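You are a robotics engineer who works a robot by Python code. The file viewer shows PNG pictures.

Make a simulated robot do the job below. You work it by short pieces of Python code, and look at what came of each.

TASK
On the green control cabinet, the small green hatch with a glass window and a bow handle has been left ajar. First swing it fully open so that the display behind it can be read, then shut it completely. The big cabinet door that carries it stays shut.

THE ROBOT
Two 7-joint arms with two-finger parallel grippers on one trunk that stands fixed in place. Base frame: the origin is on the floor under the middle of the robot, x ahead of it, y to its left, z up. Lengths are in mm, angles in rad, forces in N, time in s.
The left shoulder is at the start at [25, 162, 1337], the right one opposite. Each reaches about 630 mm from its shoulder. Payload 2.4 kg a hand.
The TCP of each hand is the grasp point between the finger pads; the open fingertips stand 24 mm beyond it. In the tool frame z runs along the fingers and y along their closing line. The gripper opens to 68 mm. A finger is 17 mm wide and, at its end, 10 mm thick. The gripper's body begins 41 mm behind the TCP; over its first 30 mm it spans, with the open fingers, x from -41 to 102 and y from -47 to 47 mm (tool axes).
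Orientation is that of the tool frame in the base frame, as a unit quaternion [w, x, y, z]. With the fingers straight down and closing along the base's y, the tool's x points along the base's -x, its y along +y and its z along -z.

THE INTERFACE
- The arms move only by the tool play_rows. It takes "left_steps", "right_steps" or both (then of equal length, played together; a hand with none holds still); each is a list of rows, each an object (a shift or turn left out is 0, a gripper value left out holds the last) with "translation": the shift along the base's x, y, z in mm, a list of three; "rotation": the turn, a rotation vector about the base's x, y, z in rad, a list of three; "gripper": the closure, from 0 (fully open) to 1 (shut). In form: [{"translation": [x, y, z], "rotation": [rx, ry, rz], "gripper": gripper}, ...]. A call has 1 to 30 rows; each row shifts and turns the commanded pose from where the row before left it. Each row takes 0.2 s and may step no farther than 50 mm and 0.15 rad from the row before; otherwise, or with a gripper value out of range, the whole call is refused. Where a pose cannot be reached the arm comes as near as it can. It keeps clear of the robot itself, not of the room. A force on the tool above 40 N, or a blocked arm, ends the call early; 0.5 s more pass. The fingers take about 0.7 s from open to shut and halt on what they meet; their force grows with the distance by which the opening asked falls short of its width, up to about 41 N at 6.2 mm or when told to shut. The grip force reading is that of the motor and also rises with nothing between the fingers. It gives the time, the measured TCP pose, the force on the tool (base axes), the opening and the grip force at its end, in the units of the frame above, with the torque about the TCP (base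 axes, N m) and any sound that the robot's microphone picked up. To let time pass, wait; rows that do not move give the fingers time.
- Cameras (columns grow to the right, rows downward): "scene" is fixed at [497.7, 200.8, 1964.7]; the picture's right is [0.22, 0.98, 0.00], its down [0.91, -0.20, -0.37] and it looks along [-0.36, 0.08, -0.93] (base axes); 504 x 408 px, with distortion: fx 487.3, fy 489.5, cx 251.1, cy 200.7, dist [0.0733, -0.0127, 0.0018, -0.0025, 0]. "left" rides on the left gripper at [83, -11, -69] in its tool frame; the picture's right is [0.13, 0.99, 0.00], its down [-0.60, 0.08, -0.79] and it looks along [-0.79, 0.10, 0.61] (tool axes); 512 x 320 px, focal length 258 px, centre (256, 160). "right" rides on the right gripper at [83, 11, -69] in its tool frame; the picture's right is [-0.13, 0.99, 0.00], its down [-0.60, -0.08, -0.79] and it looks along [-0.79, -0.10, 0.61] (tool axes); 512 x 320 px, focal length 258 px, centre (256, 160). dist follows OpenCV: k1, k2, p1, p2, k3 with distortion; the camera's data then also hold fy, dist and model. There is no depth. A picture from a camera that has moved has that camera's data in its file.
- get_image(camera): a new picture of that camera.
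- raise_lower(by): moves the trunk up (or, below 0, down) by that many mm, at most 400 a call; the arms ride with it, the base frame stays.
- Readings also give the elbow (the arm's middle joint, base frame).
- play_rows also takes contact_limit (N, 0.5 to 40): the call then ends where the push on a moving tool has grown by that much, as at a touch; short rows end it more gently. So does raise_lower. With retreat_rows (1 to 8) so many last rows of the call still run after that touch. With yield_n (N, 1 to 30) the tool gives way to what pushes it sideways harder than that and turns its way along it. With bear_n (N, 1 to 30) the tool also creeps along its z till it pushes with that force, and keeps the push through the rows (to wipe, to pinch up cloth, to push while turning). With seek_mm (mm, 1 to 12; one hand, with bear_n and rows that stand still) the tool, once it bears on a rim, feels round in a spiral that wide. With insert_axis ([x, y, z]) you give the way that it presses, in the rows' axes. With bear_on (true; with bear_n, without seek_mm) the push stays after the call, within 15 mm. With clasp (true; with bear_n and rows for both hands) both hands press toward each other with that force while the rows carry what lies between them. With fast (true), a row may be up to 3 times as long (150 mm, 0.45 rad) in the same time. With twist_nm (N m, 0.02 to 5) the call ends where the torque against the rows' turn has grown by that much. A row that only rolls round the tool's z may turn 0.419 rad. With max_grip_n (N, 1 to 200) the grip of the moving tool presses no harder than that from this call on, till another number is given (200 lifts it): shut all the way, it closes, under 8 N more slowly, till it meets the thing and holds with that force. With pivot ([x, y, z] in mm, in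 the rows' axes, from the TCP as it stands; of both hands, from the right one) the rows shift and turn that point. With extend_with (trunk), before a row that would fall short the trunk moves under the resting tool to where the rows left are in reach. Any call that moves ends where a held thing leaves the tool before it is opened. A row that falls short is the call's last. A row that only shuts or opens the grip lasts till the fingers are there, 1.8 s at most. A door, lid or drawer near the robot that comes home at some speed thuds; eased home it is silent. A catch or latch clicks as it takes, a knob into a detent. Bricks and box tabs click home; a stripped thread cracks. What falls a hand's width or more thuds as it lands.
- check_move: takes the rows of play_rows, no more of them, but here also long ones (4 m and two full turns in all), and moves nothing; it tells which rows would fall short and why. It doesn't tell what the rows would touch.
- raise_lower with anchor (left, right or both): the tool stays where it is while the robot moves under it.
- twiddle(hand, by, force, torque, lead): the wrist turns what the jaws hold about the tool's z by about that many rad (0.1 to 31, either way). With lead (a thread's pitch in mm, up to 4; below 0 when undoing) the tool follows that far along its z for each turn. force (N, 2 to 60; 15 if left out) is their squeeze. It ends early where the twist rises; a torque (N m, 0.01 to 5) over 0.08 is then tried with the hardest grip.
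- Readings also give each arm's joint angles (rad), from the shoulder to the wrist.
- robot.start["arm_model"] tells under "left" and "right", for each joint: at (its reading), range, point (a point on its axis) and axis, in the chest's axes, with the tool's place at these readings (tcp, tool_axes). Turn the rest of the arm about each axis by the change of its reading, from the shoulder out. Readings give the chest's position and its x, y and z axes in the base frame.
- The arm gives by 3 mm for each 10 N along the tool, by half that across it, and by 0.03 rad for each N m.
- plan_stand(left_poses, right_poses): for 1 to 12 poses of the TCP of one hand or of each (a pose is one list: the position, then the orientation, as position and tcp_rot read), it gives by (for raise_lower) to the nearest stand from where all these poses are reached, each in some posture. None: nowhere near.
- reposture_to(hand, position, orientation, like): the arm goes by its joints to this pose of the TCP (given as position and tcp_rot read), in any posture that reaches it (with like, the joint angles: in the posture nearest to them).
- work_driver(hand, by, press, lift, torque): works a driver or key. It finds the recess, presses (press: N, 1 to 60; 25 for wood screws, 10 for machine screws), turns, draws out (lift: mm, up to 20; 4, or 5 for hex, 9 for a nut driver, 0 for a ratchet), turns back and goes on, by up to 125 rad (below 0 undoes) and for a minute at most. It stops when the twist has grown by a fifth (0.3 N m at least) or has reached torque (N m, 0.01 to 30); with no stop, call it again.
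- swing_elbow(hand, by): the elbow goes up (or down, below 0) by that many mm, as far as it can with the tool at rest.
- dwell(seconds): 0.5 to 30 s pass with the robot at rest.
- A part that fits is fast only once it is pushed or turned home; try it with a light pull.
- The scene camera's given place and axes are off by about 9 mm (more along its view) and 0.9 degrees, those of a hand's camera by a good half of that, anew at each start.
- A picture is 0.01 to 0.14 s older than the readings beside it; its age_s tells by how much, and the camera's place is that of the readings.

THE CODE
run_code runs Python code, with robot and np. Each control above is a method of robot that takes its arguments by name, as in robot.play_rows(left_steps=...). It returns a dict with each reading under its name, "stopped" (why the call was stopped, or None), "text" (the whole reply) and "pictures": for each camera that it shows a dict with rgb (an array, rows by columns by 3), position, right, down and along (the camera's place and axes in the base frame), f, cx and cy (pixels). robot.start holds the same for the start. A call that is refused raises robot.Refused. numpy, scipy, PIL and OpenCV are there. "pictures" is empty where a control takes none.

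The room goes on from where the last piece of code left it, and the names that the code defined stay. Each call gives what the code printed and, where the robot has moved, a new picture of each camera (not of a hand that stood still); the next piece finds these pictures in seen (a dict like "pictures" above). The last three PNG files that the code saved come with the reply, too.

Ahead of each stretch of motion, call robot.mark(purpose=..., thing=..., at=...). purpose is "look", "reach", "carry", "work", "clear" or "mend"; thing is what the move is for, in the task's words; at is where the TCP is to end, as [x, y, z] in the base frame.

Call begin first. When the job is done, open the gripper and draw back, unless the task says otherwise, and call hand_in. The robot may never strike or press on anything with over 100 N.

Request:
begin()

```text
The code runs in /workdir/runs/start0.
time_s: 0.0
left_position: [290.6, 355.4, 1256.7]
left_tcp_rot: [0.0, 0.0, 1.0, 0.001]
left_contact_force: [-0.4, 0.2, -0.2]
left_moment: [0.0, 0.0, 0.01]
left_opening: 67.9
left_grip_force: 0.0
left_joint angles: [-0.173, 1.894, 0.278, 1.763, 1.894, -1.578, 0.271]
left_elbow: [64.0, 387.5, 1416.3]
right_position: [326.3, 14.4, 1311.6]
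right_tcp_rot: [-0.001, -0.001, 1.0, -0.001]
right_contact_force: [0.8, 0.2, 0.3]
right_moment: [0.03, 0.04, 0.0]
right_opening: 68.0
right_grip_force: 0.1
right_joint angles: [1.974, 0.232, -1.494, 1.506, -1.204, 1.751, -1.819]
right_elbow: [244.7, -192.3, 1428.4]
trunk travel left (down, up): [-550.0, 300.0]
chest position: [8.9, 3.1, 1337.5]
chest axes: [[0.9997, 0.0003, -0.0227], [-0.0004, 1.0, -0.0022], [0.0227, 0.0022, 0.9997]]
at 0 s; pictures: scene, right, left
```

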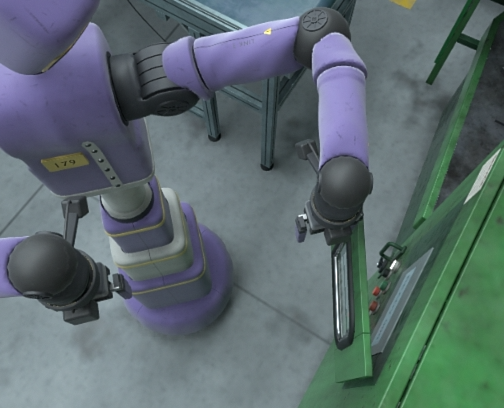

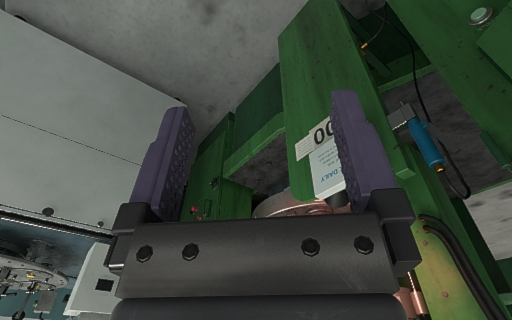

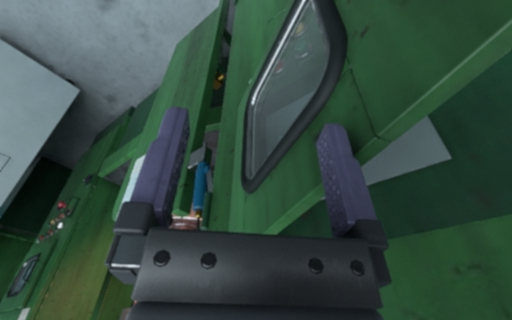

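```python
from PIL import Image
import cv2, json
s=robot.start
print(s.keys())
for k,p in s['pictures'].items():
    print(k,{a:(b if a!='rgb' else b.shape) for a,b in p.items()})
print(s['arm_model'])
def up(rgb,name,box=None,f=3):
    im=Image.fromarray(rgb)
    if box: im=im.crop(box)
    im=im.resize((im.width*f,im.height*f),Image.BICUBIC); im.save(name)
up(s['pictures']['scene']['rgb'],'a.png',None,3)
up(s['pictures']['scene']['rgb'],'b.png',(290,190,460,408),6)
up(s['pictures']['left']['rgb'],'c.png',None,3)
```

```text
dict_keys(['stopped', 'text', 'time_s', 'left_position', 'left_tcp_rot', 'left_contact_force', 'left_moment', 'left_opening', 'left_grip_force', 'left_joint angles', 'left_elbow', 'right_position', 'right_tcp_rot', 'right_contact_force', 'right_moment', 'right_opening', 'right_grip_force', 'right_joint angles', 'right_elbow', 'trunk travel left (down, up)', 'chest position', 'chest axes', 'pictures', 'arm_model'])
scene {'position': array([ 497.7,  200.8, 1964.7]), 'right': array([0.2203, 0.9754, 0.    ]), 'down': array([ 0.9052, -0.2044, -0.3726]), 'along': array([-0.3635,  0.0821, -0.928 ]), 'f': 487.3, 'cx': 251.1, 'cy': 200.7, 'fy': 489.5, 'dist': array([ 0.0733, -0.0127,  0.0018, -0.0025,  0.    ]), 'model': 'radial', 'age_s': 0.1, 'rgb': (408, 504, 3)}
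right {'position': array([ 244.5,   25.5, 1380.5]), 'right': array([ 0.128 ,  0.9918, -0.0017]), 'down': array([ 0.6057, -0.0768,  0.792 ]), 'along': array([ 0.7853, -0.1024, -0.6105]), 'f': 258.2, 'cx': 256.0, 'cy': 160.0, 'age_s': 0.037, 'rgb': (320, 512, 3)}
left {'position': array([ 206.6,  344.1, 1325.1]), 'right': array([-0.1301,  0.9915, -0.0012]), 'down': array([0.6044, 0.0802, 0.7926]), 'along': array([ 0.786 ,  0.1024, -0.6098]), 'f': 258.2, 'cx': 256.0, 'cy': 160.0, 'age_s': 0.033, 'rgb': (320, 512, 3)}
{'left': {'at': [-0.17349, 1.89455, 0.27681, 1.76261, 1.89403, -1.5776, 0.26965], 'range': [[-1.15192, 2.96706], [-0.40143, 2.56563], [-2.56563, 2.56563], [0.03491, 2.51327], [-2.86234, 2.86234], [-2.00713, 2.00713], [-3.00197, 3.00197]], 'point': [[14.8, 98.1, 0.5], [14.8, 159.3, 0.6], [18.6, 227.2, 23.3], [53.6, 383.6, 78.6], [128.0, 388.7, 89.3], [272.6, 348.7, 94.0], [274.1, 349.0, 39.0]], 'axis': [[0.0001, -1.0, -0.0022], [0.9856, 0.0004, -0.1688], [-0.0537, -0.9473, -0.3157], [0.1154, 0.3081, -0.9443], [-0.9634, 0.2661, -0.0309], [-0.2659, -0.9639, -0.0107], [-0.0261, -0.0039, 0.9997]], 'slides': [False, False, False, False, False, False, False], 'tcp': [277.0, 349.4, -72.0], 'tool_axes': [[-0.9997, -0.0004, -0.0261], [-0.0005, 1.0, 0.0039], [0.0261, 0.0039, -0.9997]]}, 'right': {'at': [1.97449, 0.23143, -1.494, 1.50552, -1.20445, 1.75091, -1.81933], 'range': [[-1.15192, 2.96706], [-0.40143, 2.56563], [-2.56563, 2.56563], [0.03491, 2.51327], [-2.86234, 2.86234], [-2.00713, 2.00713], [-3.00197, 3.00197]], 'point': [[14.8, -104.1, 0.0], [14.8, -165.2, -0.1], [78.9, -181.7, 27.5], [233.2, -194.9, 96.3], [273.1, -135.2, 119.4], [308.7, 7.9, 147.6], [310.1, 8.1, 92.6]], 'axis': [[0.0001, -1.0, -0.0022], [0.3964, 0.0021, -0.9181], [0.8936, -0.2301, 0.3853], [-0.4113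, -0.0767, 0.9082], [0.2373, 0.9531, 0.1879], [-0.969, 0.2459, -0.0237], [0.0252, 0.0029, -0.9997]], 'slides': [False, False, False, False, False, False, False], 'tcp': [312.9, 8.4, -18.3], 'tool_axes': [[-0.9997, -0.0001, -0.0252], [-0.0002, 1.0, 0.0029], [0.0252, 0.0029, -0.9997]]}}
at 0 s; pictures: a.png, b.png, c.png
```

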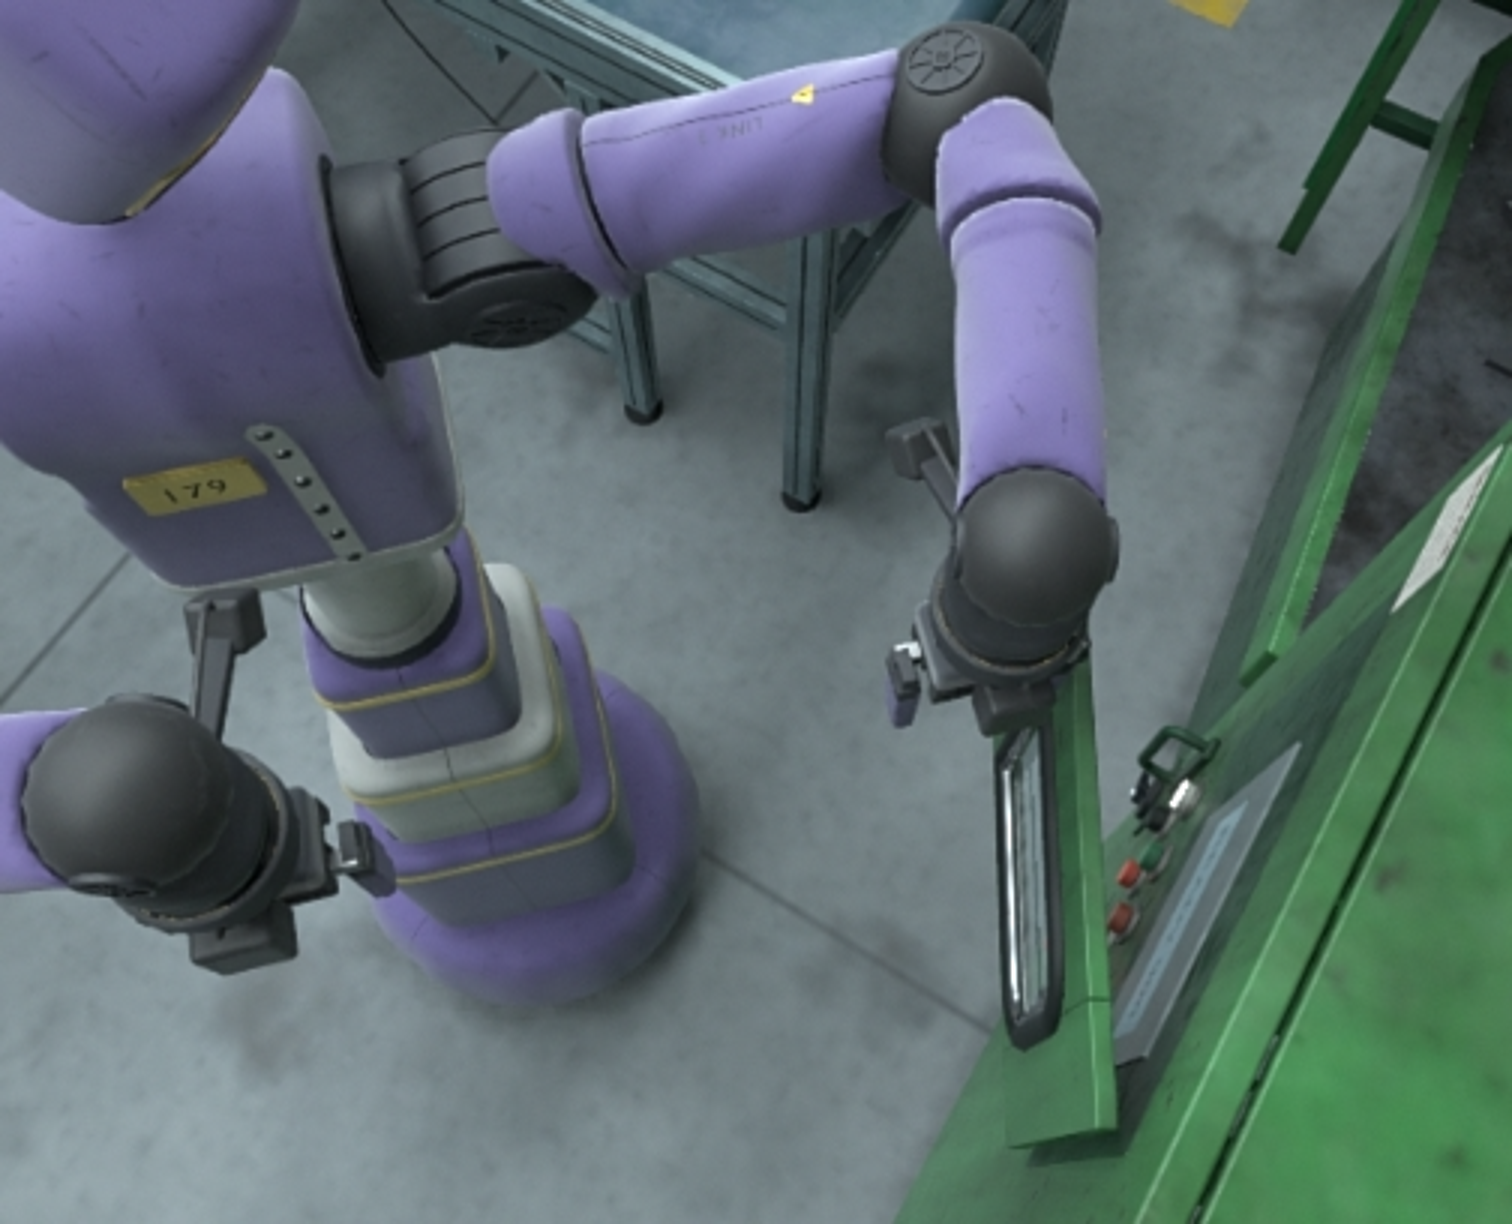

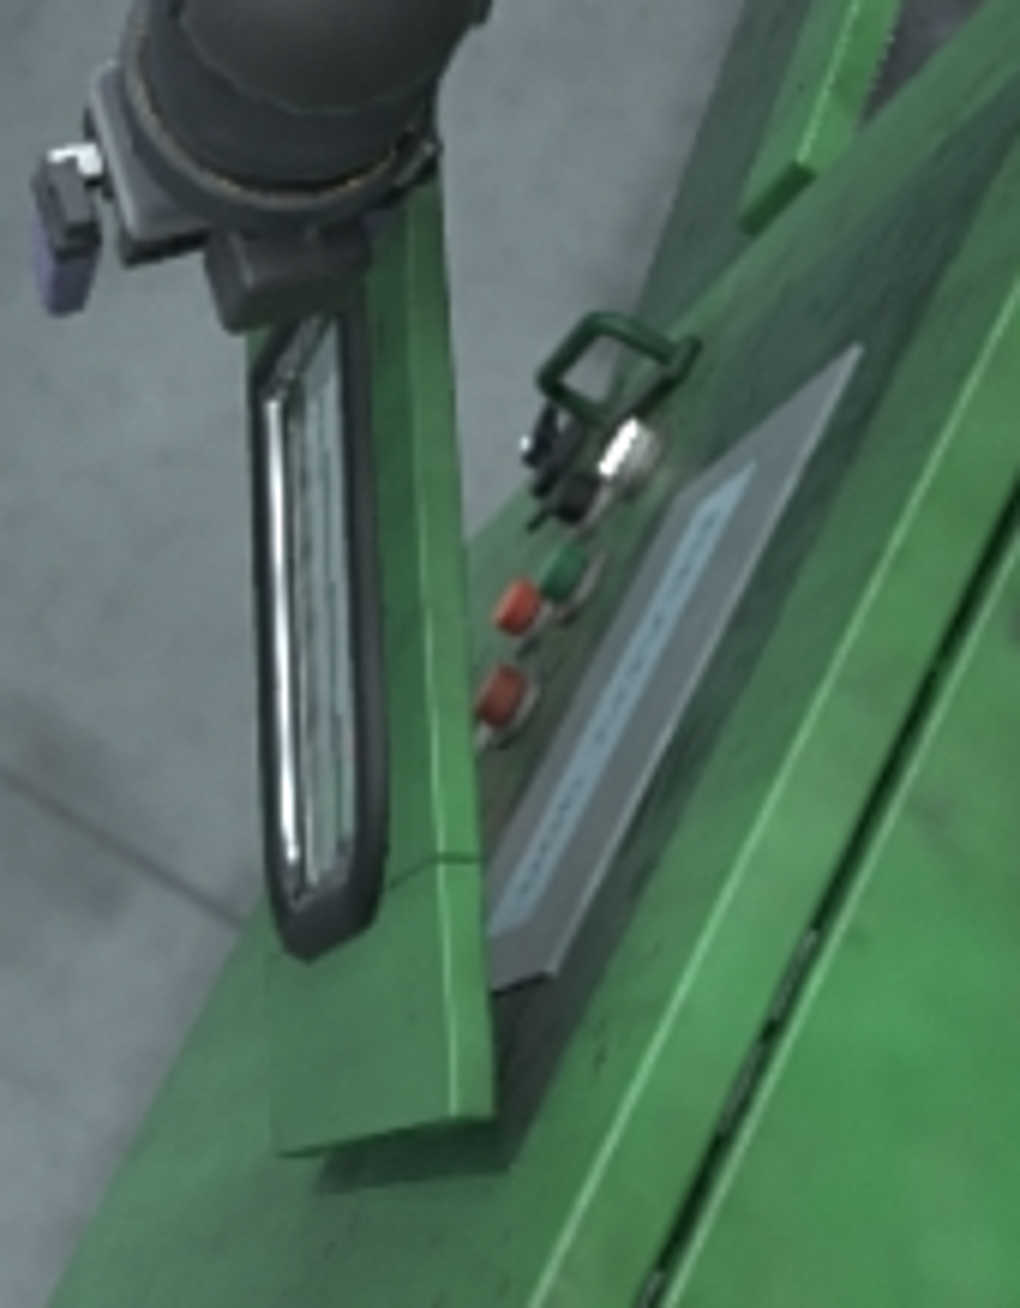

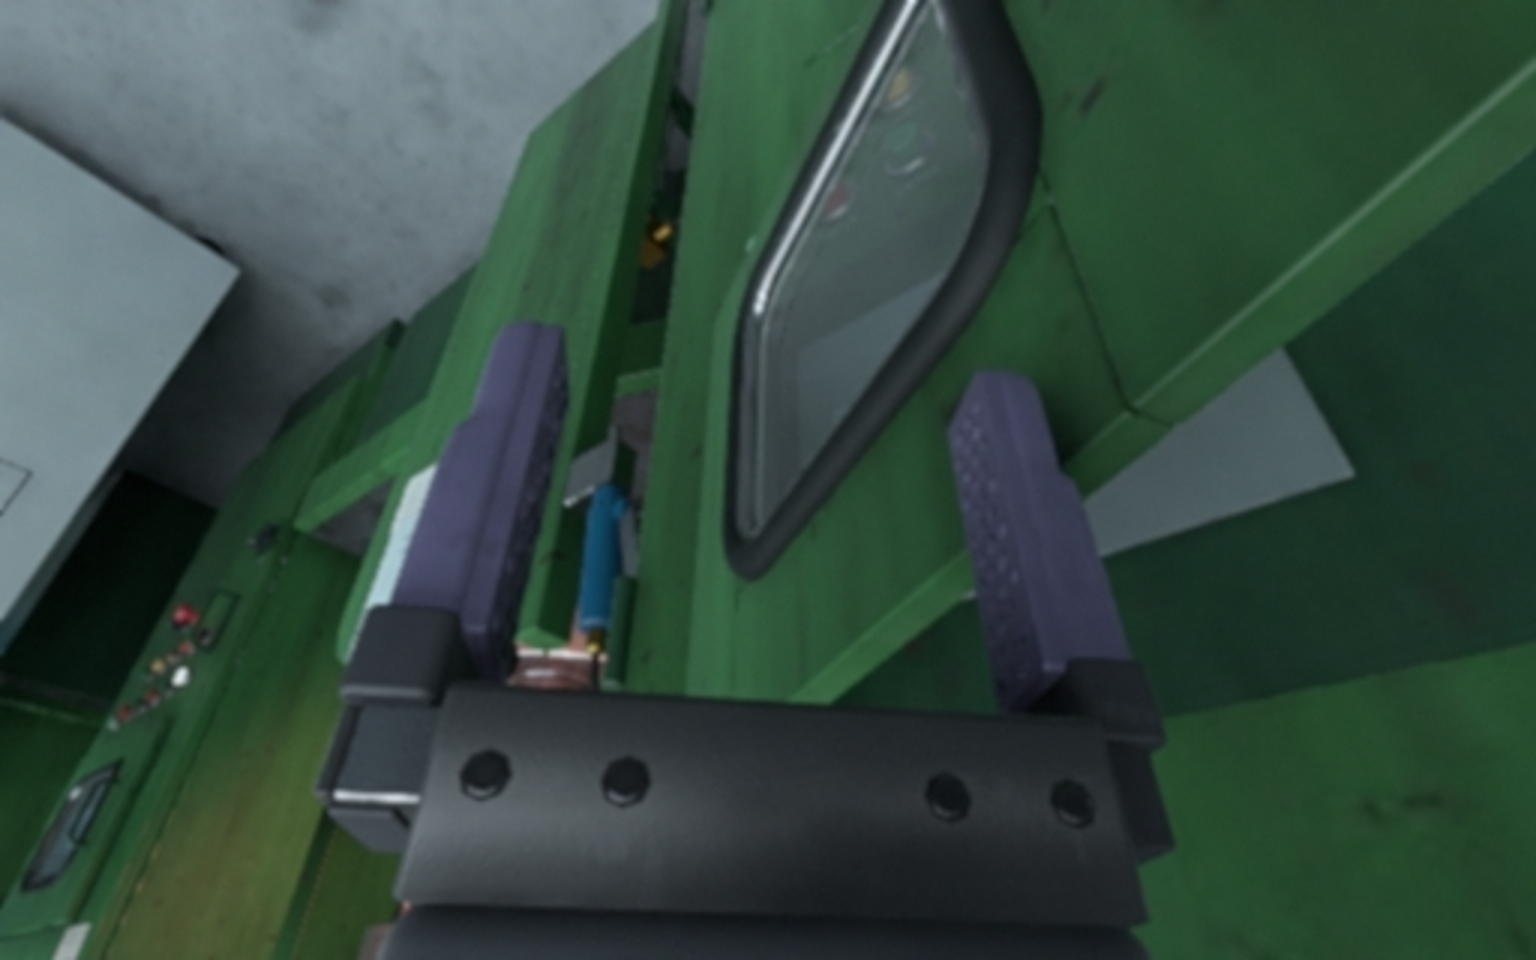

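```python
np.set_printoptions(precision=2,suppress=True)
def ray(p,u,v):
    if 'dist' in p:
        K=np.array([[p['f'],0,p['cx']],[0,p['fy'],p['cy']],[0,0,1]])
        x,y=cv2.undistortPoints(np.array([[[u,v]]],float),K,np.array(p['dist'])).ravel()
    else:
        x=(u-p['cx'])/p['f'];y=(v-p['cy'])/p['f']
    d=p['along']+x*p['right']+y*p['down']
    return np.array(p['position'],float),d/np.linalg.norm(d)
def proj(p,X):
    X=np.atleast_2d(X)-p['position']
    c=np.stack([X@p['right'],X@p['down'],X@p['along']],1)
    if 'dist' in p:
        K=np.array([[p['f'],0,p['cx']],[0,p['fy'],p['cy']],[0,0,1]])
        return cv2.projectPoints(c,np.zeros(3),np.zeros(3),K,np.array(p['dist']))[0].reshape(-1,2)
    return np.stack([c[:,0]/c[:,2]*p['f']+p['cx'],c[:,1]/c[:,2]*p['f']+p['cy']],1)
def tri(rs):
    A=np.zeros((3,3));b=np.zeros(3)
    for o,d in rs:
        M=np.eye(3)-np.outer(d,d);A+=M;b+=M@o
    X=np.linalg.solve(A,b)
    return X,[np.linalg.norm(np.cross(X-o,d)) for o,d in rs]
def atz(r,z):
    o,d=r;return o+d*(z-o[2])/d[2]
P0=s['pictures'];S0=P0['scene'];L0=P0['left'];R0=P0['right']
def q(u,v,f=3,o=(0,0)): return (o[0]+u/f-0.5*0, o[1]+v/f-0.5*0)
print('disp corner',tri([ray(S0,*q(1300,743)),ray(L0,*q(1353,473))]))
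print('window far top',tri([ray(S0,*q(1058,1020)),ray(L0,*q(750,580))]))
for z in (1200,1230,1260,1290,1320):
    print(z,'scene top front edge',atz(ray(S0,*q(1095,1130)),z),atz(ray(S0,*q(1088,998)),z),atz(ray(S0,*q(1075,690)),z),' back',atz(ray(S0,*q(1116,1128)),z))
    print('   left',atz(ray(L0,*q(1536,60)),z),atz(ray(L0,*q(1135,410)),z),atz(ray(L0,*q(795,698)),z), atz(ray(L0,*q(1172,428)),z))
up(R0['rgb'],'a.png',None,3)
```

```text
disp corner (array([ 346.95,  530.97, 1197.61]), [np.float64(8.583140860629591), np.float64(8.583140860629383)])
window far top (array([ 450.19,  370.66, 1182.85]), [np.float64(1.3919158045738005), np.float64(1.3919158045737994)])
1200 scene top front edge [ 503.78  370.42 1200.  ] [ 444.35  386.27 1200.  ] [ 287.5   429.41 1200.  ]  back [ 505.07  380.66 1200.  ]
   left [ 246.18  469.35 1200.  ] [ 329.45  447.72 1200.  ] [ 514.38  395.7  1200.  ] [ 334.33  459.87 1200.  ]
1230 scene top front edge [ 503.54  363.76 1230.  ] [ 446.45  378.99 1230.  ] [ 295.75  420.45 1230.  ]  back [ 504.78  373.6  1230.  ]
   left [ 236.69  439.31 1230.  ] [ 299.99  422.87 1230.  ] [ 440.57  383.33 1230.  ] [ 303.7   432.11 1230.  ]
1260 scene top front edge [ 503.3   357.11 1260.  ] [ 448.54  371.72 1260.  ] [ 303.99  411.48 1260.  ]  back [ 504.49  366.55 1260.  ]
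   left [ 227.2   409.28 1260.  ] [ 270.53  398.02 1260.  ] [ 366.76  370.95 1260.  ] [ 273.07  404.35 1260.  ]
1290 scene top front edge [ 503.06  350.45 1290.  ] [ 450.63  364.44 1290.  ] [ 312.24  402.51 1290.  ]  back [ 504.2   359.49 1290.  ]
   left [ 217.71  379.24 1290.  ] [ 241.07  373.17 1290.  ] [ 292.95  358.58 1290.  ] [ 242.44  376.58 1290.  ]
1320 scene top front edge [ 502.82  343.8  1320.  ] [ 452.72  357.17 1320.  ] [ 320.49  393.54 1320.  ]  back [ 503.91  352.44 1320.  ]
   left [ 208.21  349.21 1320.  ] [ 211.61  348.32 1320.  ] [ 219.15  346.2  1320.  ] [ 211.81  348.82 1320.  ]
at 0 s; pictures: a.png
```

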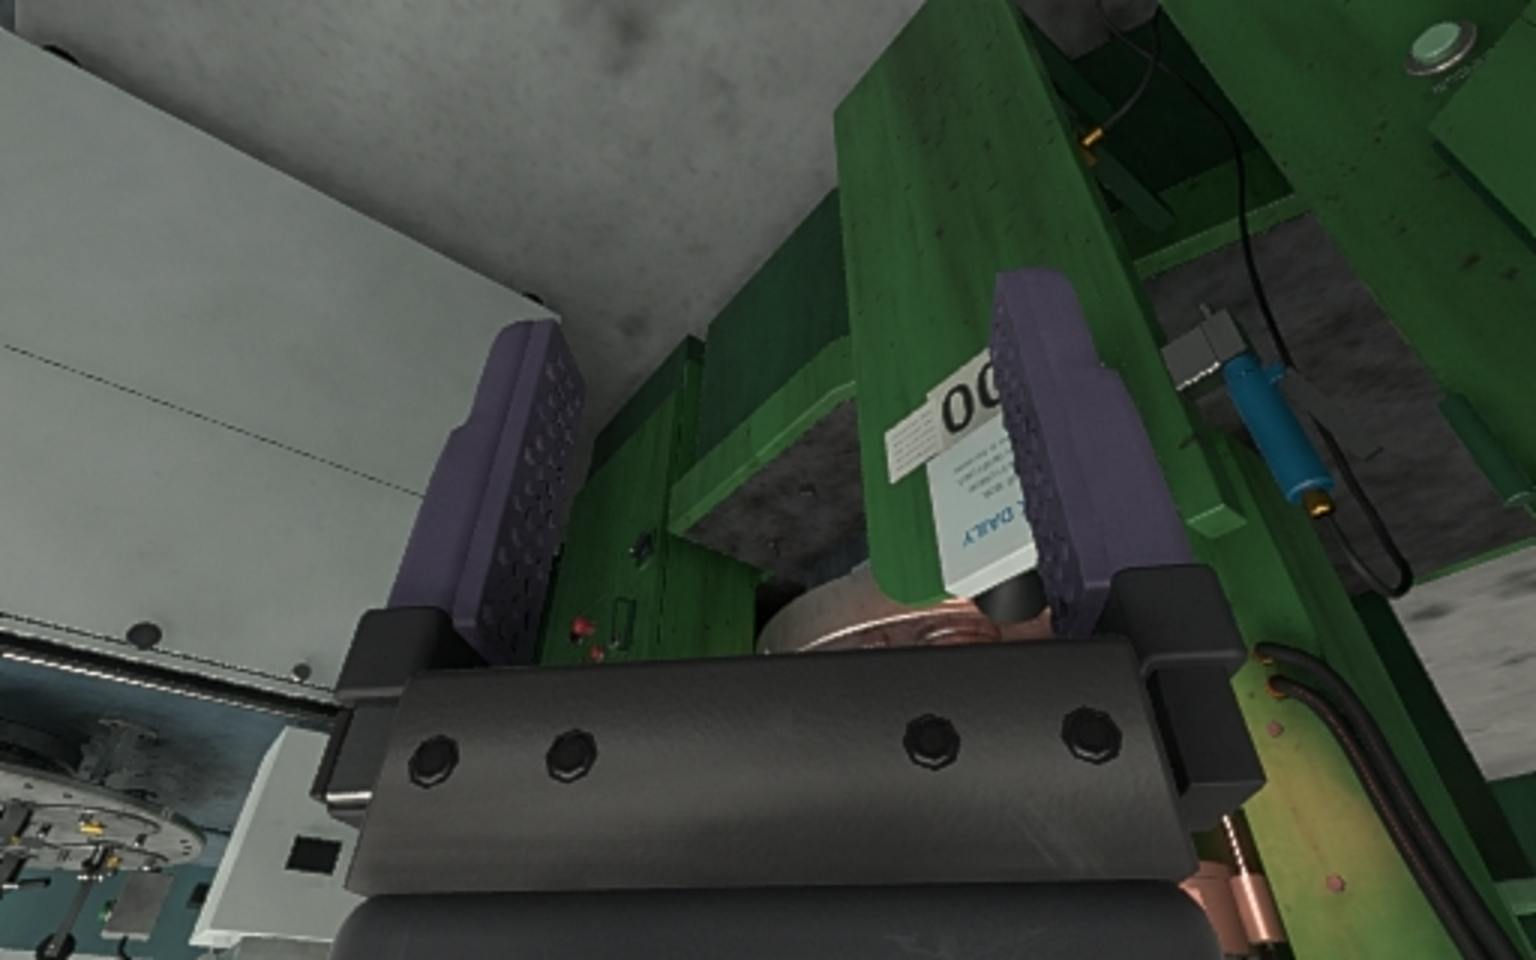

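```python
for z in (1200,1280,1310,1340,1370):
    a=atz(ray(S0,*q(530,1308,6,(290,190))),z);b=atz(ray(S0,*q(1020,275,6,(290,190))),z)
    print(z,'door top edge',a,b,np.degrees(np.arctan2(*(b-a)[[1,0]])))
a=atz(ray(S0,*q(556,972,6,(290,190))),1198);b=atz(ray(S0,*q(863,347,6,(290,190))),1198);print('display top',a,b,np.degrees(np.arctan2(*(b-a)[[1,0]])))
print('hatch bottom hinge corner',tri([ray(S0,*q(276,1155,6,(290,190))),ray(R0,*q(1430,127))]))
for z in (1000,1030,1060,1090): print(atz(ray(S0,*q(276,1155,6,(290,190))),z),atz(ray(R0,*q(1430,127)),z))
up(L0['rgb'][::-1,::-1].copy(),'a.png',(400,0,512,170),7)
up(S0['rgb'],'b.png',(280,120,400,270),8)
print(proj(S0,[[290.6,355.4-39,1232.7],[236,438,1233],[210,445,1233],[210,445,1060],[225,405,1190],[225,405,1110]]))
```

```text
1200 door top edge [ 546.94  375.95 1200.  ] [ 332.58  586.7  1200.  ] 135.48680432904413
1280 door top edge [ 541.79  357.63 1280.  ] [ 349.86  546.33 1280.  ] 135.4868043290441
1310 door top edge [ 539.86  350.76 1310.  ] [ 356.33  531.19 1310.  ] 135.48680432904416
1340 door top edge [ 537.92  343.89 1340.  ] [ 362.81  516.05 1340.  ] 135.48680432904413
1370 door top edge [ 535.99  337.02 1370.  ] [ 369.29  500.91 1370.  ] 135.4868043290441
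display top [ 476.9   407.21 1198.  ] [ 342.2   539.41 1198.  ] 135.53641656018067
hatch bottom hinge corner (array([506.65, 362.72, 964.09]), [np.float64(4.157677591335805), np.float64(4.157677591335772)])
[ 503.5   359.79 1000.  ] [ 486.46  330.65 1000.  ]
[ 503.32  354.84 1030.  ] [ 467.39  306.59 1030.  ]
[ 503.14  349.9  1060.  ] [ 448.31  282.53 1060.  ]
[ 502.96  344.95 1090.  ] [ 429.23  258.47 1090.  ]
[[293.94 240.24]
 [357.96 192.86]
 [357.29 177.72]
 [339.55 214.33]
 [332.36 200.76]
 [325.72 216.83]]
at 0 s; pictures: a.png, b.png
```

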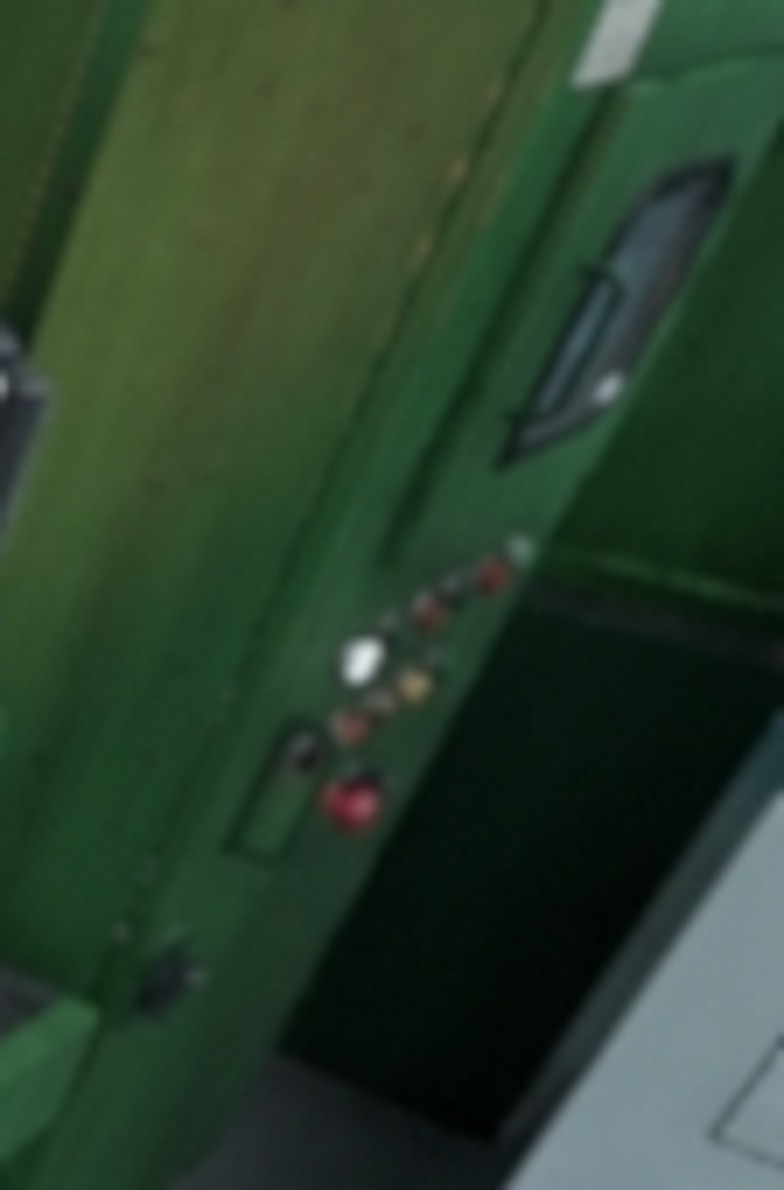

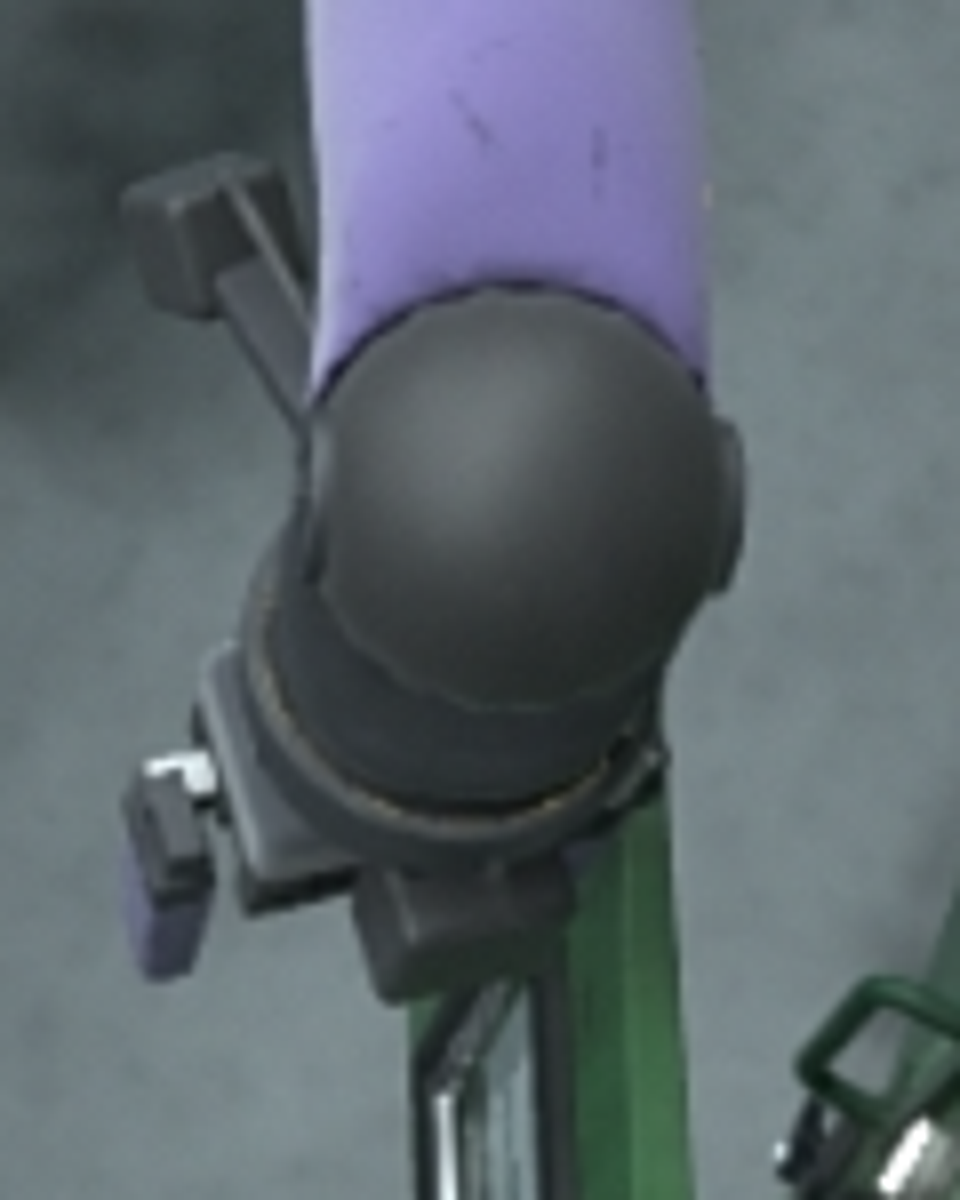

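```python
from scipy.spatial.transform import Rotation as Rot, Slerp
from scipy.optimize import least_squares
def q2R(q): return Rot.from_quat([q[1],q[2],q[3],q[0]])
def R2q(R): x,y,z,w=R.as_quat(); return [w,x,y,z]
def ori(psi,pitch):
    a=np.radians(psi);p=np.radians(pitch)
    z=np.array([np.cos(a)*np.cos(p),np.sin(a)*np.cos(p),-np.sin(p)]);y=np.array([-np.sin(a),np.cos(a),0]);x=np.cross(y,z)
    return Rot.from_matrix(np.stack([x,y,z],1))
H=np.array([505,374.]);A0=135.5
def hpt(th,r=265,n=45,z=1100):
    a=np.radians(A0+th)
    return np.array([H[0]+r*np.cos(a)-n*np.sin(a),H[1]+r*np.sin(a)+n*np.cos(a),z])
def rows_from(p0,R0_,poses,g=None):
    out=[]
    for i,(p,R) in enumerate(poses):
        r={'translation':[float(v) for v in (np.array(p)-p0)],'rotation':[float(v) for v in (R*R0_.inv()).as_rotvec()]}
        if g is not None: r['gripper']=float(g[i] if hasattr(g,'__len__') else g)
        out.append(r);p0=np.array(p);R0_=R
    return out
def fk(qs,side='left',st=s):
    m=s['arm_model'][side];R=np.eye(3);t=np.zeros(3);pts=[]
    for i in range(7):
        p=np.array(m['point'][i]);pts.append(R@p+t)
        Ri=Rot.from_rotvec(np.array(m['axis'][i])*(qs[i]-m['at'][i])).as_matrix()
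        t=t+R@(p-Ri@p);R=R@Ri
    pts.append(R@np.array(m['tcp'])+t)
    C=np.array(st['chest axes']).T;c=np.array(st['chest position'])
    return np.array([C@p+c for p in pts]),C@R@np.array(m['tool_axes']).T
print(fk(s['left_joint angles']))
p0=np.array(s['left_position']);Rl=q2R(s['left_tcp_rot'])
for pitch in (0,15,30):
    poses=[(np.array([255,300,1200]),ori(35,55)),(hpt(29)-ori(75,pitch).apply([0,0,90]),ori(75,pitch))]
    for th,psi in ((29,70),(45,72),(60,75),(75,75),(90,75),(100,72),(110,72),(120,75)):
        R=ori(psi,pitch);poses.append((hpt(th)-R.apply([0,0,10]),R))
    r=robot.check_move(left_steps=rows_from(p0,Rl,poses));print(pitch,r['text'])
    R=ori(50,pitch)
    print(robot.plan_stand(left_poses=[list(map(float,p))+list(map(float,R2q(R))) for p,R in poses[1:]+[(hpt(0),R)]])['text'])
for z in (1050,1100,1150): print(atz(ray(S0,*q(450,535)),z),atz(ray(S0,*q(180,588)),z))
```

```text
(array([[  23.67,  101.21, 1337.45],
       [  23.65,  162.41, 1337.41],
       [  27.91,  230.37, 1359.84],
       [  64.05,  386.93, 1413.94],
       [ 138.66,  392.03, 1423.05],
       [ 283.31,  351.99, 1424.79],
       [ 283.62,  352.15, 1369.78],
       [ 284.13,  352.25, 1258.74]]), array([[-1., -0.,  0.],
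       [-0.,  1.,  0.],
       [-0.,  0., -1.]]))
0 left hand would fall short: row 1, 2, 3, 4, 5, 6, 7, 8, 9, 10 (row 1: joint 4 at its end (1 is at the shoulder); short by 14.0 mm and 0.14 rad; no clear posture reaches the last pose from here; with extend_with the robot looks for a place from which the rows are in reach)
by: None
15 left hand would fall short: row 1, 2, 3, 4, 5, 6, 7, 8, 9, 10 (row 1: joint 4 at its end (1 is at the shoulder); short by 14.0 mm and 0.14 rad; no clear posture reaches the last pose from here; it does with the tool turned by [-0.035, -0.122, -0.506] rad about the base axes; with extend_with the robot looks for a place from which the rows are in reach)
by: None
30 left hand would fall short: row 1, 2, 3, 4, 5, 6, 7, 8, 9, 10 (row 1: joint 4 at its end (1 is at the shoulder); short by 14.0 mm and 0.14 rad; no clear posture reaches the last pose from here; it does with the tool turned by [-0.07, -0.244, -0.454] rad about the base axes; with extend_with the robot looks for a place from which the rows are in reach)
by: None
[  45.62   90.35 1050.  ] [  44.92  -89.44 1050.  ]
[  70.33   96.38 1100.  ] [  69.67  -73.57 1100.  ]
[  95.04  102.42 1150.  ] [  94.42  -57.71 1150.  ]
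at 0 s; pictures: scene
```

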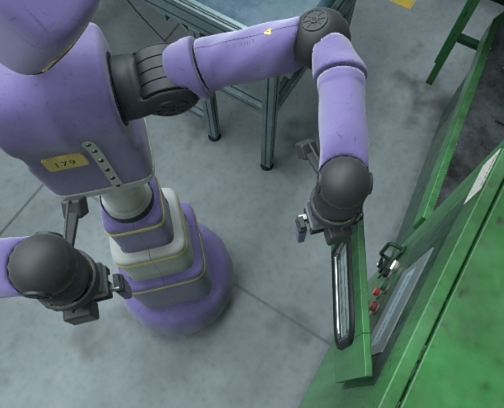

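```python
import time
rng=np.array(s['arm_model']['left']['range'])
def ik(p,R,q0,st=s,dz=0,w=0.5,side='left'):
    Rm=R.as_matrix()
    def f(qq):
        P,M=fk(qq,side,st)
        return np.r_[P[-1]+[0,0,dz]-p,200*Rot.from_matrix(M@Rm.T).as_rotvec(),w*(qq-q0)]
    r=least_squares(f,np.clip(q0,rng[:,0]+1e-3,rng[:,1]-1e-3),bounds=(rng[:,0],rng[:,1]))
    return r.x,np.linalg.norm(r.fun[:6])
q0=np.array(s['left_joint angles'])
for j4 in (0.035,0.3,0.5,1,1.5,2,2.3,2.51):
    qq=q0.copy();qq[3]=j4;P,_=fk(qq);print(j4,np.linalg.norm(P[5]-P[1]))
def pose(p,R): return [float(v) for v in p]+[float(v) for v in R2q(R)]
t=time.time()
for pitch in (0,30):
  for th in (0,29,60,90,110,120):
    out=[]
    for psi in (0,15,30,45,60,75,90,105):
        R=ori(psi,pitch)
        r=robot.plan_stand(left_poses=[pose(hpt(th)-R.apply([0,0,10]),R)])
        out.append((psi,r.get('by')))
    print(pitch,th,out)
print(time.time()-t)
```

```text
0.035 460.79553945108677
0.3 462.6045043354054
0.5 458.60488269065246
1 428.7936971773981
1.5 372.3843401854127
2 292.9176097164102
2.3 236.21125113057957
2.51 193.3511271456784
0 0 [(0, -200.0), (15, -100.0), (30, -100.0), (45, 0.0), (60, 0.0), (75, -100.0), (90, -100.0), (105, -200.0)]
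0 29 [(0, 0.0), (15, 0.0), (30, 0.0), (45, 0.0), (60, 0.0), (75, 0.0), (90, 0.0), (105, 0.0)]
0 60 [(0, 0.0), (15, 0.0), (30, 0.0), (45, 0.0), (60, 0.0), (75, 0.0), (90, 0.0), (105, -100.0)]
0 90 [(0, 0.0), (15, 0.0), (30, 0.0), (45, 0.0), (60, 0.0), (75, -100.0), (90, -500.0), (105, -500.0)]
0 110 [(0, 0.0), (15, 0.0), (30, -100.0), (45, -100.0), (60, -100.0), (75, None), (90, None), (105, None)]
0 120 [(0, 0.0), (15, -100.0), (30, -100.0), (45, -100.0), (60, None), (75, None), (90, None), (105, None)]
30 0 [(0, -100.0), (15, -100.0), (30, 0.0), (45, 0.0), (60, 0.0), (75, 0.0), (90, 0.0), (105, -100.0)]
30 29 [(0, 0.0), (15, 0.0), (30, 0.0), (45, 0.0), (60, 0.0), (75, 0.0), (90, 0.0), (105, 0.0)]
30 60 [(0, 0.0), (15, 100.0), (30, 100.0), (45, 0.0), (60, 0.0), (75, 0.0), (90, 0.0), (105, -200.0)]
30 90 [(0, 0.0), (15, 0.0), (30, 0.0), (45, 0.0), (60, 0.0), (75, 0.0), (90, None), (105, 0.0)]
30 110 [(0, 0.0), (15, 0.0), (30, 0.0), (45, 0.0), (60, 0.0), (75, None), (90, None), (105, None)]
30 120 [(0, 0.0), (15, 0.0), (30, 0.0), (45, 0.0), (60, -100.0), (75, None), (90, None), (105, None)]
12.151513814926147
at 0 s; pictures: scene
```

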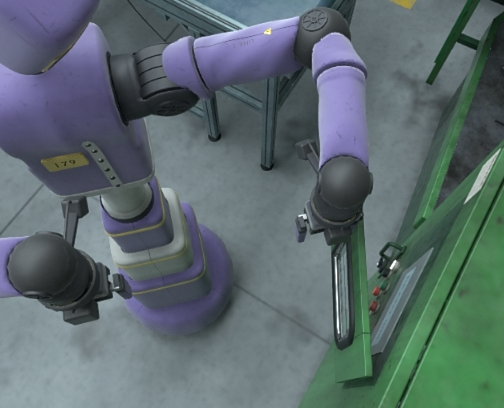

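```python
from scipy.interpolate import PchipInterpolator, CubicSpline
def spline(W,n,ease=True):
    W=np.array(W,float)
    d=np.r_[0,np.cumsum([max(np.linalg.norm(b[:3]-a[:3])/25,np.linalg.norm(b[3:5]-a[3:5])/7) for a,b in zip(W[:-1],W[1:])])]
    cs=PchipInterpolator(d/d[-1],W)
    v=np.ones(n)
    if ease and n>4: v[0]=v[-1]=0.4;v[1]=v[-2]=0.8
    t=np.cumsum(v)/v.sum()
    return [(w[:3],ori(w[3],w[4])) for w in cs(t)]
W=[[*p0,0,90],[292,315,1210,15,82],[268,298,1140,42,56],[222,312,1118,68,18]]
poses=spline(W,16)
rows=rows_from(p0,Rl,poses)
print([ (round(np.linalg.norm(r['translation'])),round(np.linalg.norm(r['rotation']),2)) for r in rows])
r=robot.check_move(left_steps=rows);print(r['text'],r.keys())
qq=q0.copy()
for p,R in poses:
    qq,e=ik(p,R,qq);P,_=fk(qq);print(p,qq,round(e,1),P[3],P[5])
```

```text
[(12, np.float64(0.05)), (22, np.float64(0.1)), (23, np.float64(0.12)), (17, np.float64(0.12)), (17, np.float64(0.12)), (16, np.float64(0.12)), (15, np.float64(0.12)), (12, np.float64(0.12)), (8, np.float64(0.12)), (8, np.float64(0.12)), (8, np.float64(0.12)), (8, np.float64(0.12)), (8, np.float64(0.12)), (9, np.float64(0.12)), (7, np.float64(0.1)), (4, np.float64(0.05))]
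left hand would fall short: row 10, 11, 12, 13, 14, 15 (row 10: joint 4 at its end (1 is at the shoulder); short by 9.0 mm and 0.122 rad; another posture of the arm reaches the last pose; with extend_with the robot looks for a place from which the rows are in reach) dict_keys(['stopped', 'text', 'left hand would fall short', 'pictures'])
[ 291.18  347.12 1248.45] [-0.23  1.91  0.29  1.77  1.89 -1.51  0.33] 0.0 [  68.96  385.57 1415.15] [ 287.86  346.92 1414.47]
[ 291.81  331.29 1232.5 ] [-0.22  1.88  0.26  1.88  1.83 -1.43  0.51] 0.0 [  67.21  387.98 1408.94] [ 281.51  329.89 1398.23]
[ 292.    317.05 1214.4 ] [-0.22  1.85  0.23  2.    1.73 -1.35  0.73] 0.0 [  65.38  390.69 1400.98] [ 272.25  312.3  1379.2 ]
[ 291.25  310.98 1198.31] [-0.2   1.8   0.19  2.09  1.59 -1.31  0.92] 0.0 [  61.69  394.3  1389.16] [ 261.38  300.69 1361.33]
[ 288.15  306.23 1182.32] [-0.18  1.73  0.13  2.19  1.41 -1.3   1.12] 0.0 [  57.13  398.04 1372.8 ] [ 247.87  288.01 1342.38]
[ 283.34  302.44 1167.3 ] [-0.16  1.65  0.07  2.29  1.21 -1.33  1.31] 0.0 [  52.96  400.71 1353.21] [ 233.14  274.07 1323.02]
[ 277.56  299.75 1154.27] [-0.23  1.62  0.05  2.38  1.01 -1.35  1.51] 0.0 [  52.35  401.19 1344.87] [ 218.65  259.41 1304.19]
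[ 271.54  298.27 1144.26] [-0.43  1.71  0.12  2.45  0.84 -1.34  1.78] 0.0 [  62.31  398.99 1358.11] [ 205.69  244.73 1286.99]
[ 265.92  298.03 1137.97] [-0.63  1.8   0.19  2.5   0.69 -1.38  2.04] 0.0 [  80.09  394.09 1369.57] [ 195.21  230.7  1272.29]
[ 260.04  298.43 1132.83] [-0.76  2.04  0.16  2.51  0.6  -1.4   2.39] 2.9 [ 120.19  374.3  1398.01] [ 189.61  217.42 1256.66]
[ 253.66  299.39 1128.19] [-0.89  2.35  0.1   2.51  0.58 -1.42  2.79] 4.8 [ 173.58  330.68 1421.64] [ 184.27  203.69 1239.51]
[ 246.81  301.02 1124.21] [-1.02  2.47  0.14  2.51  0.61 -1.56  3.  ] 2.8 [ 200.29  308.55 1410.38] [ 176.09  191.02 1223.27]
[ 239.51  303.43 1121.08] [-1.15  2.39  0.25  2.51  0.6  -1.77  3.  ] 3.9 [ 198.09  321.51 1383.68] [ 170.11  183.36 1211.8 ]
[ 231.79  306.72 1118.96] [-1.15  2.36  0.25  2.5   0.63 -1.83  3.  ] 20.2 [ 193.96  326.4  1381.96] [ 171.03  185.8  1211.32]
[ 225.32  310.07 1118.11] [-1.15  2.33  0.25  2.5   0.64 -1.89  3.  ] 32.4 [ 190.16  330.68 1380.33] [ 171.1   188.69 1210.37]
[ 222.  312. 1118.] [-1.15  2.32  0.24  2.49  0.64 -1.91  3.  ] 38.1 [ 188.02  333.01 1379.4 ] [ 170.84  190.48 1209.69]
at 0 s; pictures: scene
```

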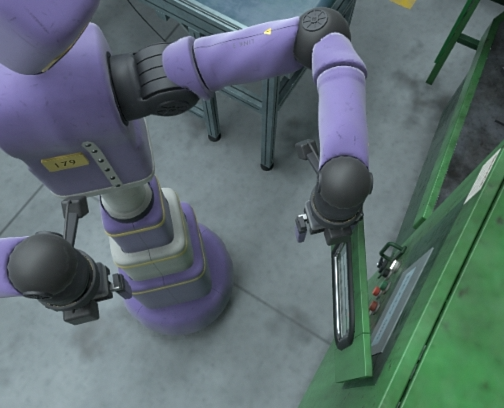

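```python
m=s['arm_model']['left'];AX=np.array(m['axis']);AX/=np.linalg.norm(AX,axis=1)[:,None];PT=np.array(m['point']);AT=np.array(m['at']);TA=np.array(m['tool_axes']).T
def rv(a,t): return Rot.from_rotvec(a*t).as_matrix()
def sang(a,u,v):
    u=u-a*(a@u);v=v-a*(a@v);return np.arctan2(a@np.cross(u,v),u@v)
def dec(R,a,b,c,sg):
    # R=rot(a,t1)rot(b,t2)rot(c,t3), b perpendicular to a and c
    v=R@c;ph=sang(b,a,c);t2=sg*np.arccos(np.clip(a@v,-1,1))-ph
    t1=sang(a,rv(b,t2)@c,v);M=(rv(a,t1)@rv(b,t2)).T@R
    return np.array([t1,t2,sang(c,b,M@b)])
wrap=lambda x:(x+np.pi)%(2*np.pi)-np.pi
sg1=np.sign(sang(AX[1],AX[0],AX[2]));sg2=np.sign(sang(AX[5],AX[4],AX[6]))
J4=np.linspace(0.2,2.513,200);D4=np.array([np.linalg.norm(PT[3]+rv(AX[3],j-AT[3])@(PT[5]-PT[3])-PT[1]) for j in J4])
def aik(p,R,sw,dz=0,flip=1,st=s):
    C=np.array(st['chest axes']).T;c=np.array(st['chest position'])+[0,0,dz]
    Rm=C.T@R.as_matrix();w=C.T@(np.array(p)-c)-166*Rm[:,2];d=w-PT[1];L=np.linalg.norm(d)
    if L>D4[0] or L<D4[-1]: return None
    j4=np.interp(-L,-D4,J4);R4=rv(AX[3],j4-AT[3]);d0=PT[3]+R4@(PT[5]-PT[3])-PT[1];d0/=np.linalg.norm(d0);d/=L
    e0=PT[3]-PT[1];e0=e0-d0*(e0@d0);e0/=np.linalg.norm(e0)
    dn=np.array([0,0,-1.]);dn=dn-d*(dn@d);dn/=np.linalg.norm(dn);e=rv(d,np.radians(sw))@dn
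    Ru=np.stack([d,e,np.cross(d,e)],1)@np.stack([d0,e0,np.cross(d0,e0)],1).T
    qa=dec(Ru,*AX[:3],sg1);qb=dec((Ru@R4).T@Rm@TA.T,*AX[4:],sg2*flip)
    qq=wrap(np.r_[qa+AT[:3],j4,qb+AT[4:]])
    return qq,C@(PT[1]+Ru@(PT[3]-PT[1]))+c,C@w+c,min((qq-rng[:,0]).min(),(rng[:,1]-qq).min())
for sw in (90,100,110): print(aik(p0,Rl,sw))
def feas(p,R,dz=0,flip=1):
    return ''.join((lambda o:' ' if o is None else ('#' if o[3]>0.15 else '+' if o[3]>0 else str(1+np.argmin(np.minimum(o[0]-rng[:,0],rng[:,1]-o[0])))))(aik(p,R,sw,dz,flip)) for sw in range(-30,211,10))
print('swivel -30..210 (0 down, 90 out, 180 up)')
for dz in (0,-80):
  for th,psi in ((0,45),(0,30),(29,60),(29,45),(29,30),(45,60),(45,45),(60,70),(60,50),(75,70),(75,50),(90,70),(90,50),(100,70),(100,55),(110,70),(110,55),(120,60)):
    out=[]
    for pitch in (0,15,30):
        R=ori(psi,pitch);out.append(feas(hpt(th)-R.apply([0,0,10]),R,dz))
    print(dz,'%3d'%th,psi,' | '.join(out),hpt(th)-ori(psi,15).apply([0,0,176]))
```

```text
(array([-0.52,  1.78,  0.73,  1.72,  1.78, -1.72,  0.29]), array([  74.74,  392.67, 1384.99]), array([ 290.56,  355.05, 1422.69]), np.float64(0.2886207477506266))
(array([-0.27,  1.89,  0.36,  1.72,  1.88, -1.59,  0.25]), array([  70.8 ,  386.49, 1411.32]), array([ 290.56,  355.05, 1422.69]), np.float64(0.4208316515162698))
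(array([-0.18,  2.01,  0.16,  1.72,  1.99, -1.46,  0.21]), array([  69.77,  376.63, 1436.8 ]), array([ 290.56,  355.05, 1422.69]), np.float64(0.5485025234508749))
swivel -30..210 (0 down, 90 out, 180 up)
0   0 45 2111222233333333111111111 | 11112222+3333333###+77111 | 1111122+++333+#####+77++1 [ 164.24  407.43 1145.55]
0   0 30 11112222573333333+1111111 | 11112222+++33333+#+777111 | 1111122+++++++####+77+#+1 [ 137.22  442.64 1145.55]
0  29 60 2222222333333+11111111111 | 2222222333333311111111122 | 222222233333333####+7+222 [ 152.61  254.23 1145.55]
0  29 45 2222222223333333111111111 | 22222222233333333+1111111 | 22222222233333+#####+7+22 [ 117.4   281.24 1145.55]
0  29 30 2222222222333333331111111 | 22222222222333333####+111 | 22222222222++++######+771 [  90.39  316.45 1145.55]
0  45 60 222233333+111111111112222 | 2222333333111111111122222 | 2222233333311111117122222 [ 155.4   179.46 1145.55]
0  45 45 222222333333+111111111112 | 2222223333333111111111122 | 2222223333333311111172222 [ 120.19  206.48 1145.55]
0  60 70 2222221111111111112222222 | 2222221111111111112222222 | 2222221111111111122222222 [ 203.52  100.07 1145.55]
0  60 50 2222222111111111111222222 | 2222223111111111112222222 | 2222233311111111112222222 [ 152.39  129.59 1145.55]
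0  75 70 2222111111111111122222222 | 2222111111111111222222222 | 2222111111111111222222222 [ 241.36   40.98 1145.55]
0  75 50 2222221111111111122222222 | 2222221111111111122222222 | 2222211111111111122222222 [ 190.23   70.5  1145.55]
0  90 70 2222221111111112222222222 | 2222211111111112222222222 | 2222211111111112222222222 [ 293.21   -6.3  1145.55]
0  90 50 2222111111111111222222222 | 2222111111111111222222222 | 2222111111111111222222222 [ 242.08   23.22 1145.55]
0 100 70 2222222222222222222222222 | 2222222211111122222222222 | 2222222111111112222222222 [ 333.84  -29.63 1145.55]
0 100 55 2222221111111112222222222 | 2222211111111112222222222 | 2222211111111112222222222 [ 294.48   -9.14 1145.55]
0 110 70                           | 2222222222222222222222222 | 2222222222222222222222222 [ 377.91  -45.55 1145.55]
0 110 55 2222222222222222222222222 | 2222222211111112222222222 | 2222222111111112222222222 [ 338.54  -25.06 1145.55]
0 120 60                           |                           | 2222222222222222222222222 [ 397.21  -41.05 1145.55]
-80   0 45 11112222+++33++####+77++1 | 1111122++##########+77++2 | 1111111+############7++22 [ 164.24  407.43 1145.55]
-80   0 30 11112222++++++###++777++1 | 1111122++#########+77+##+ | 111111++##########+7+##++ [ 137.22  442.64 1145.55]
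-80  29 60 2222222333333331666661222 | 22222223333333++++++72222 |                           [ 152.61  254.23 1145.55]
-80  29 45 222222222333333++++666612 |                           |                           [ 117.4   281.24 1145.55]
-80  29 30 22222222222+++++#####+666 | 22222222222+++++++++++772 | 222122222++++++++++++7722 [  90.39  316.45 1145.55]
-80  45 60 2222333333611116666622222 |                           |                           [ 155.4   179.46 1145.55]
-80  45 45                           |                           |                           [ 120.19  206.48 1145.55]
-80  60 70 2222221111111666622222222 | 2222111111111666622222222 | 2222111111111116722222222 [ 203.52  100.07 1145.55]
-80  60 50 2222223111111166662222222 |                           |                           [ 152.39  129.59 1145.55]
-80  75 70 2222111111111666222222222 | 2222111111111662222222222 | 2222111111111112222222222 [ 241.36   40.98 1145.55]
-80  75 50 2222211111111166622222222 | 2222111111111166222222222 | 2222111111111111222222222 [ 190.23   70.5  1145.55]
-80  90 70 2222221111111112222222222 | 2222221111111112222222222 | 2222221111111112222222222 [ 293.21   -6.3  1145.55]
-80  90 50 2222111111111112222222222 | 2222111111111112222222222 | 2222211111111112222222222 [ 242.08   23.22 1145.55]
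-80 100 70 2222222111111122222222222 | 2222222111111122222222222 | 2222222111111122222222222 [ 333.84  -29.63 1145.55]
-80 100 55 2222221111111112222222222 | 2222221111111112222222222 | 2222221111111122222222222 [ 294.48   -9.14 1145.55]
-80 110 70 2222222222222222222222222 | 2222222222222222222222222 | 2222222221111222222222222 [ 377.91  -45.55 1145.55]
-80 110 55 2222222111111112222222222 | 2222222111111122222222222 | 2222222111111122222222222 [ 338.54  -25.06 1145.55]
-80 120 60 2222222222222222222222222 | 2222222222222222222222222 | 2222222222212222222222222 [ 397.21  -41.05 1145.55]
at 0 s; pictures: none, as the robot has not moved
```

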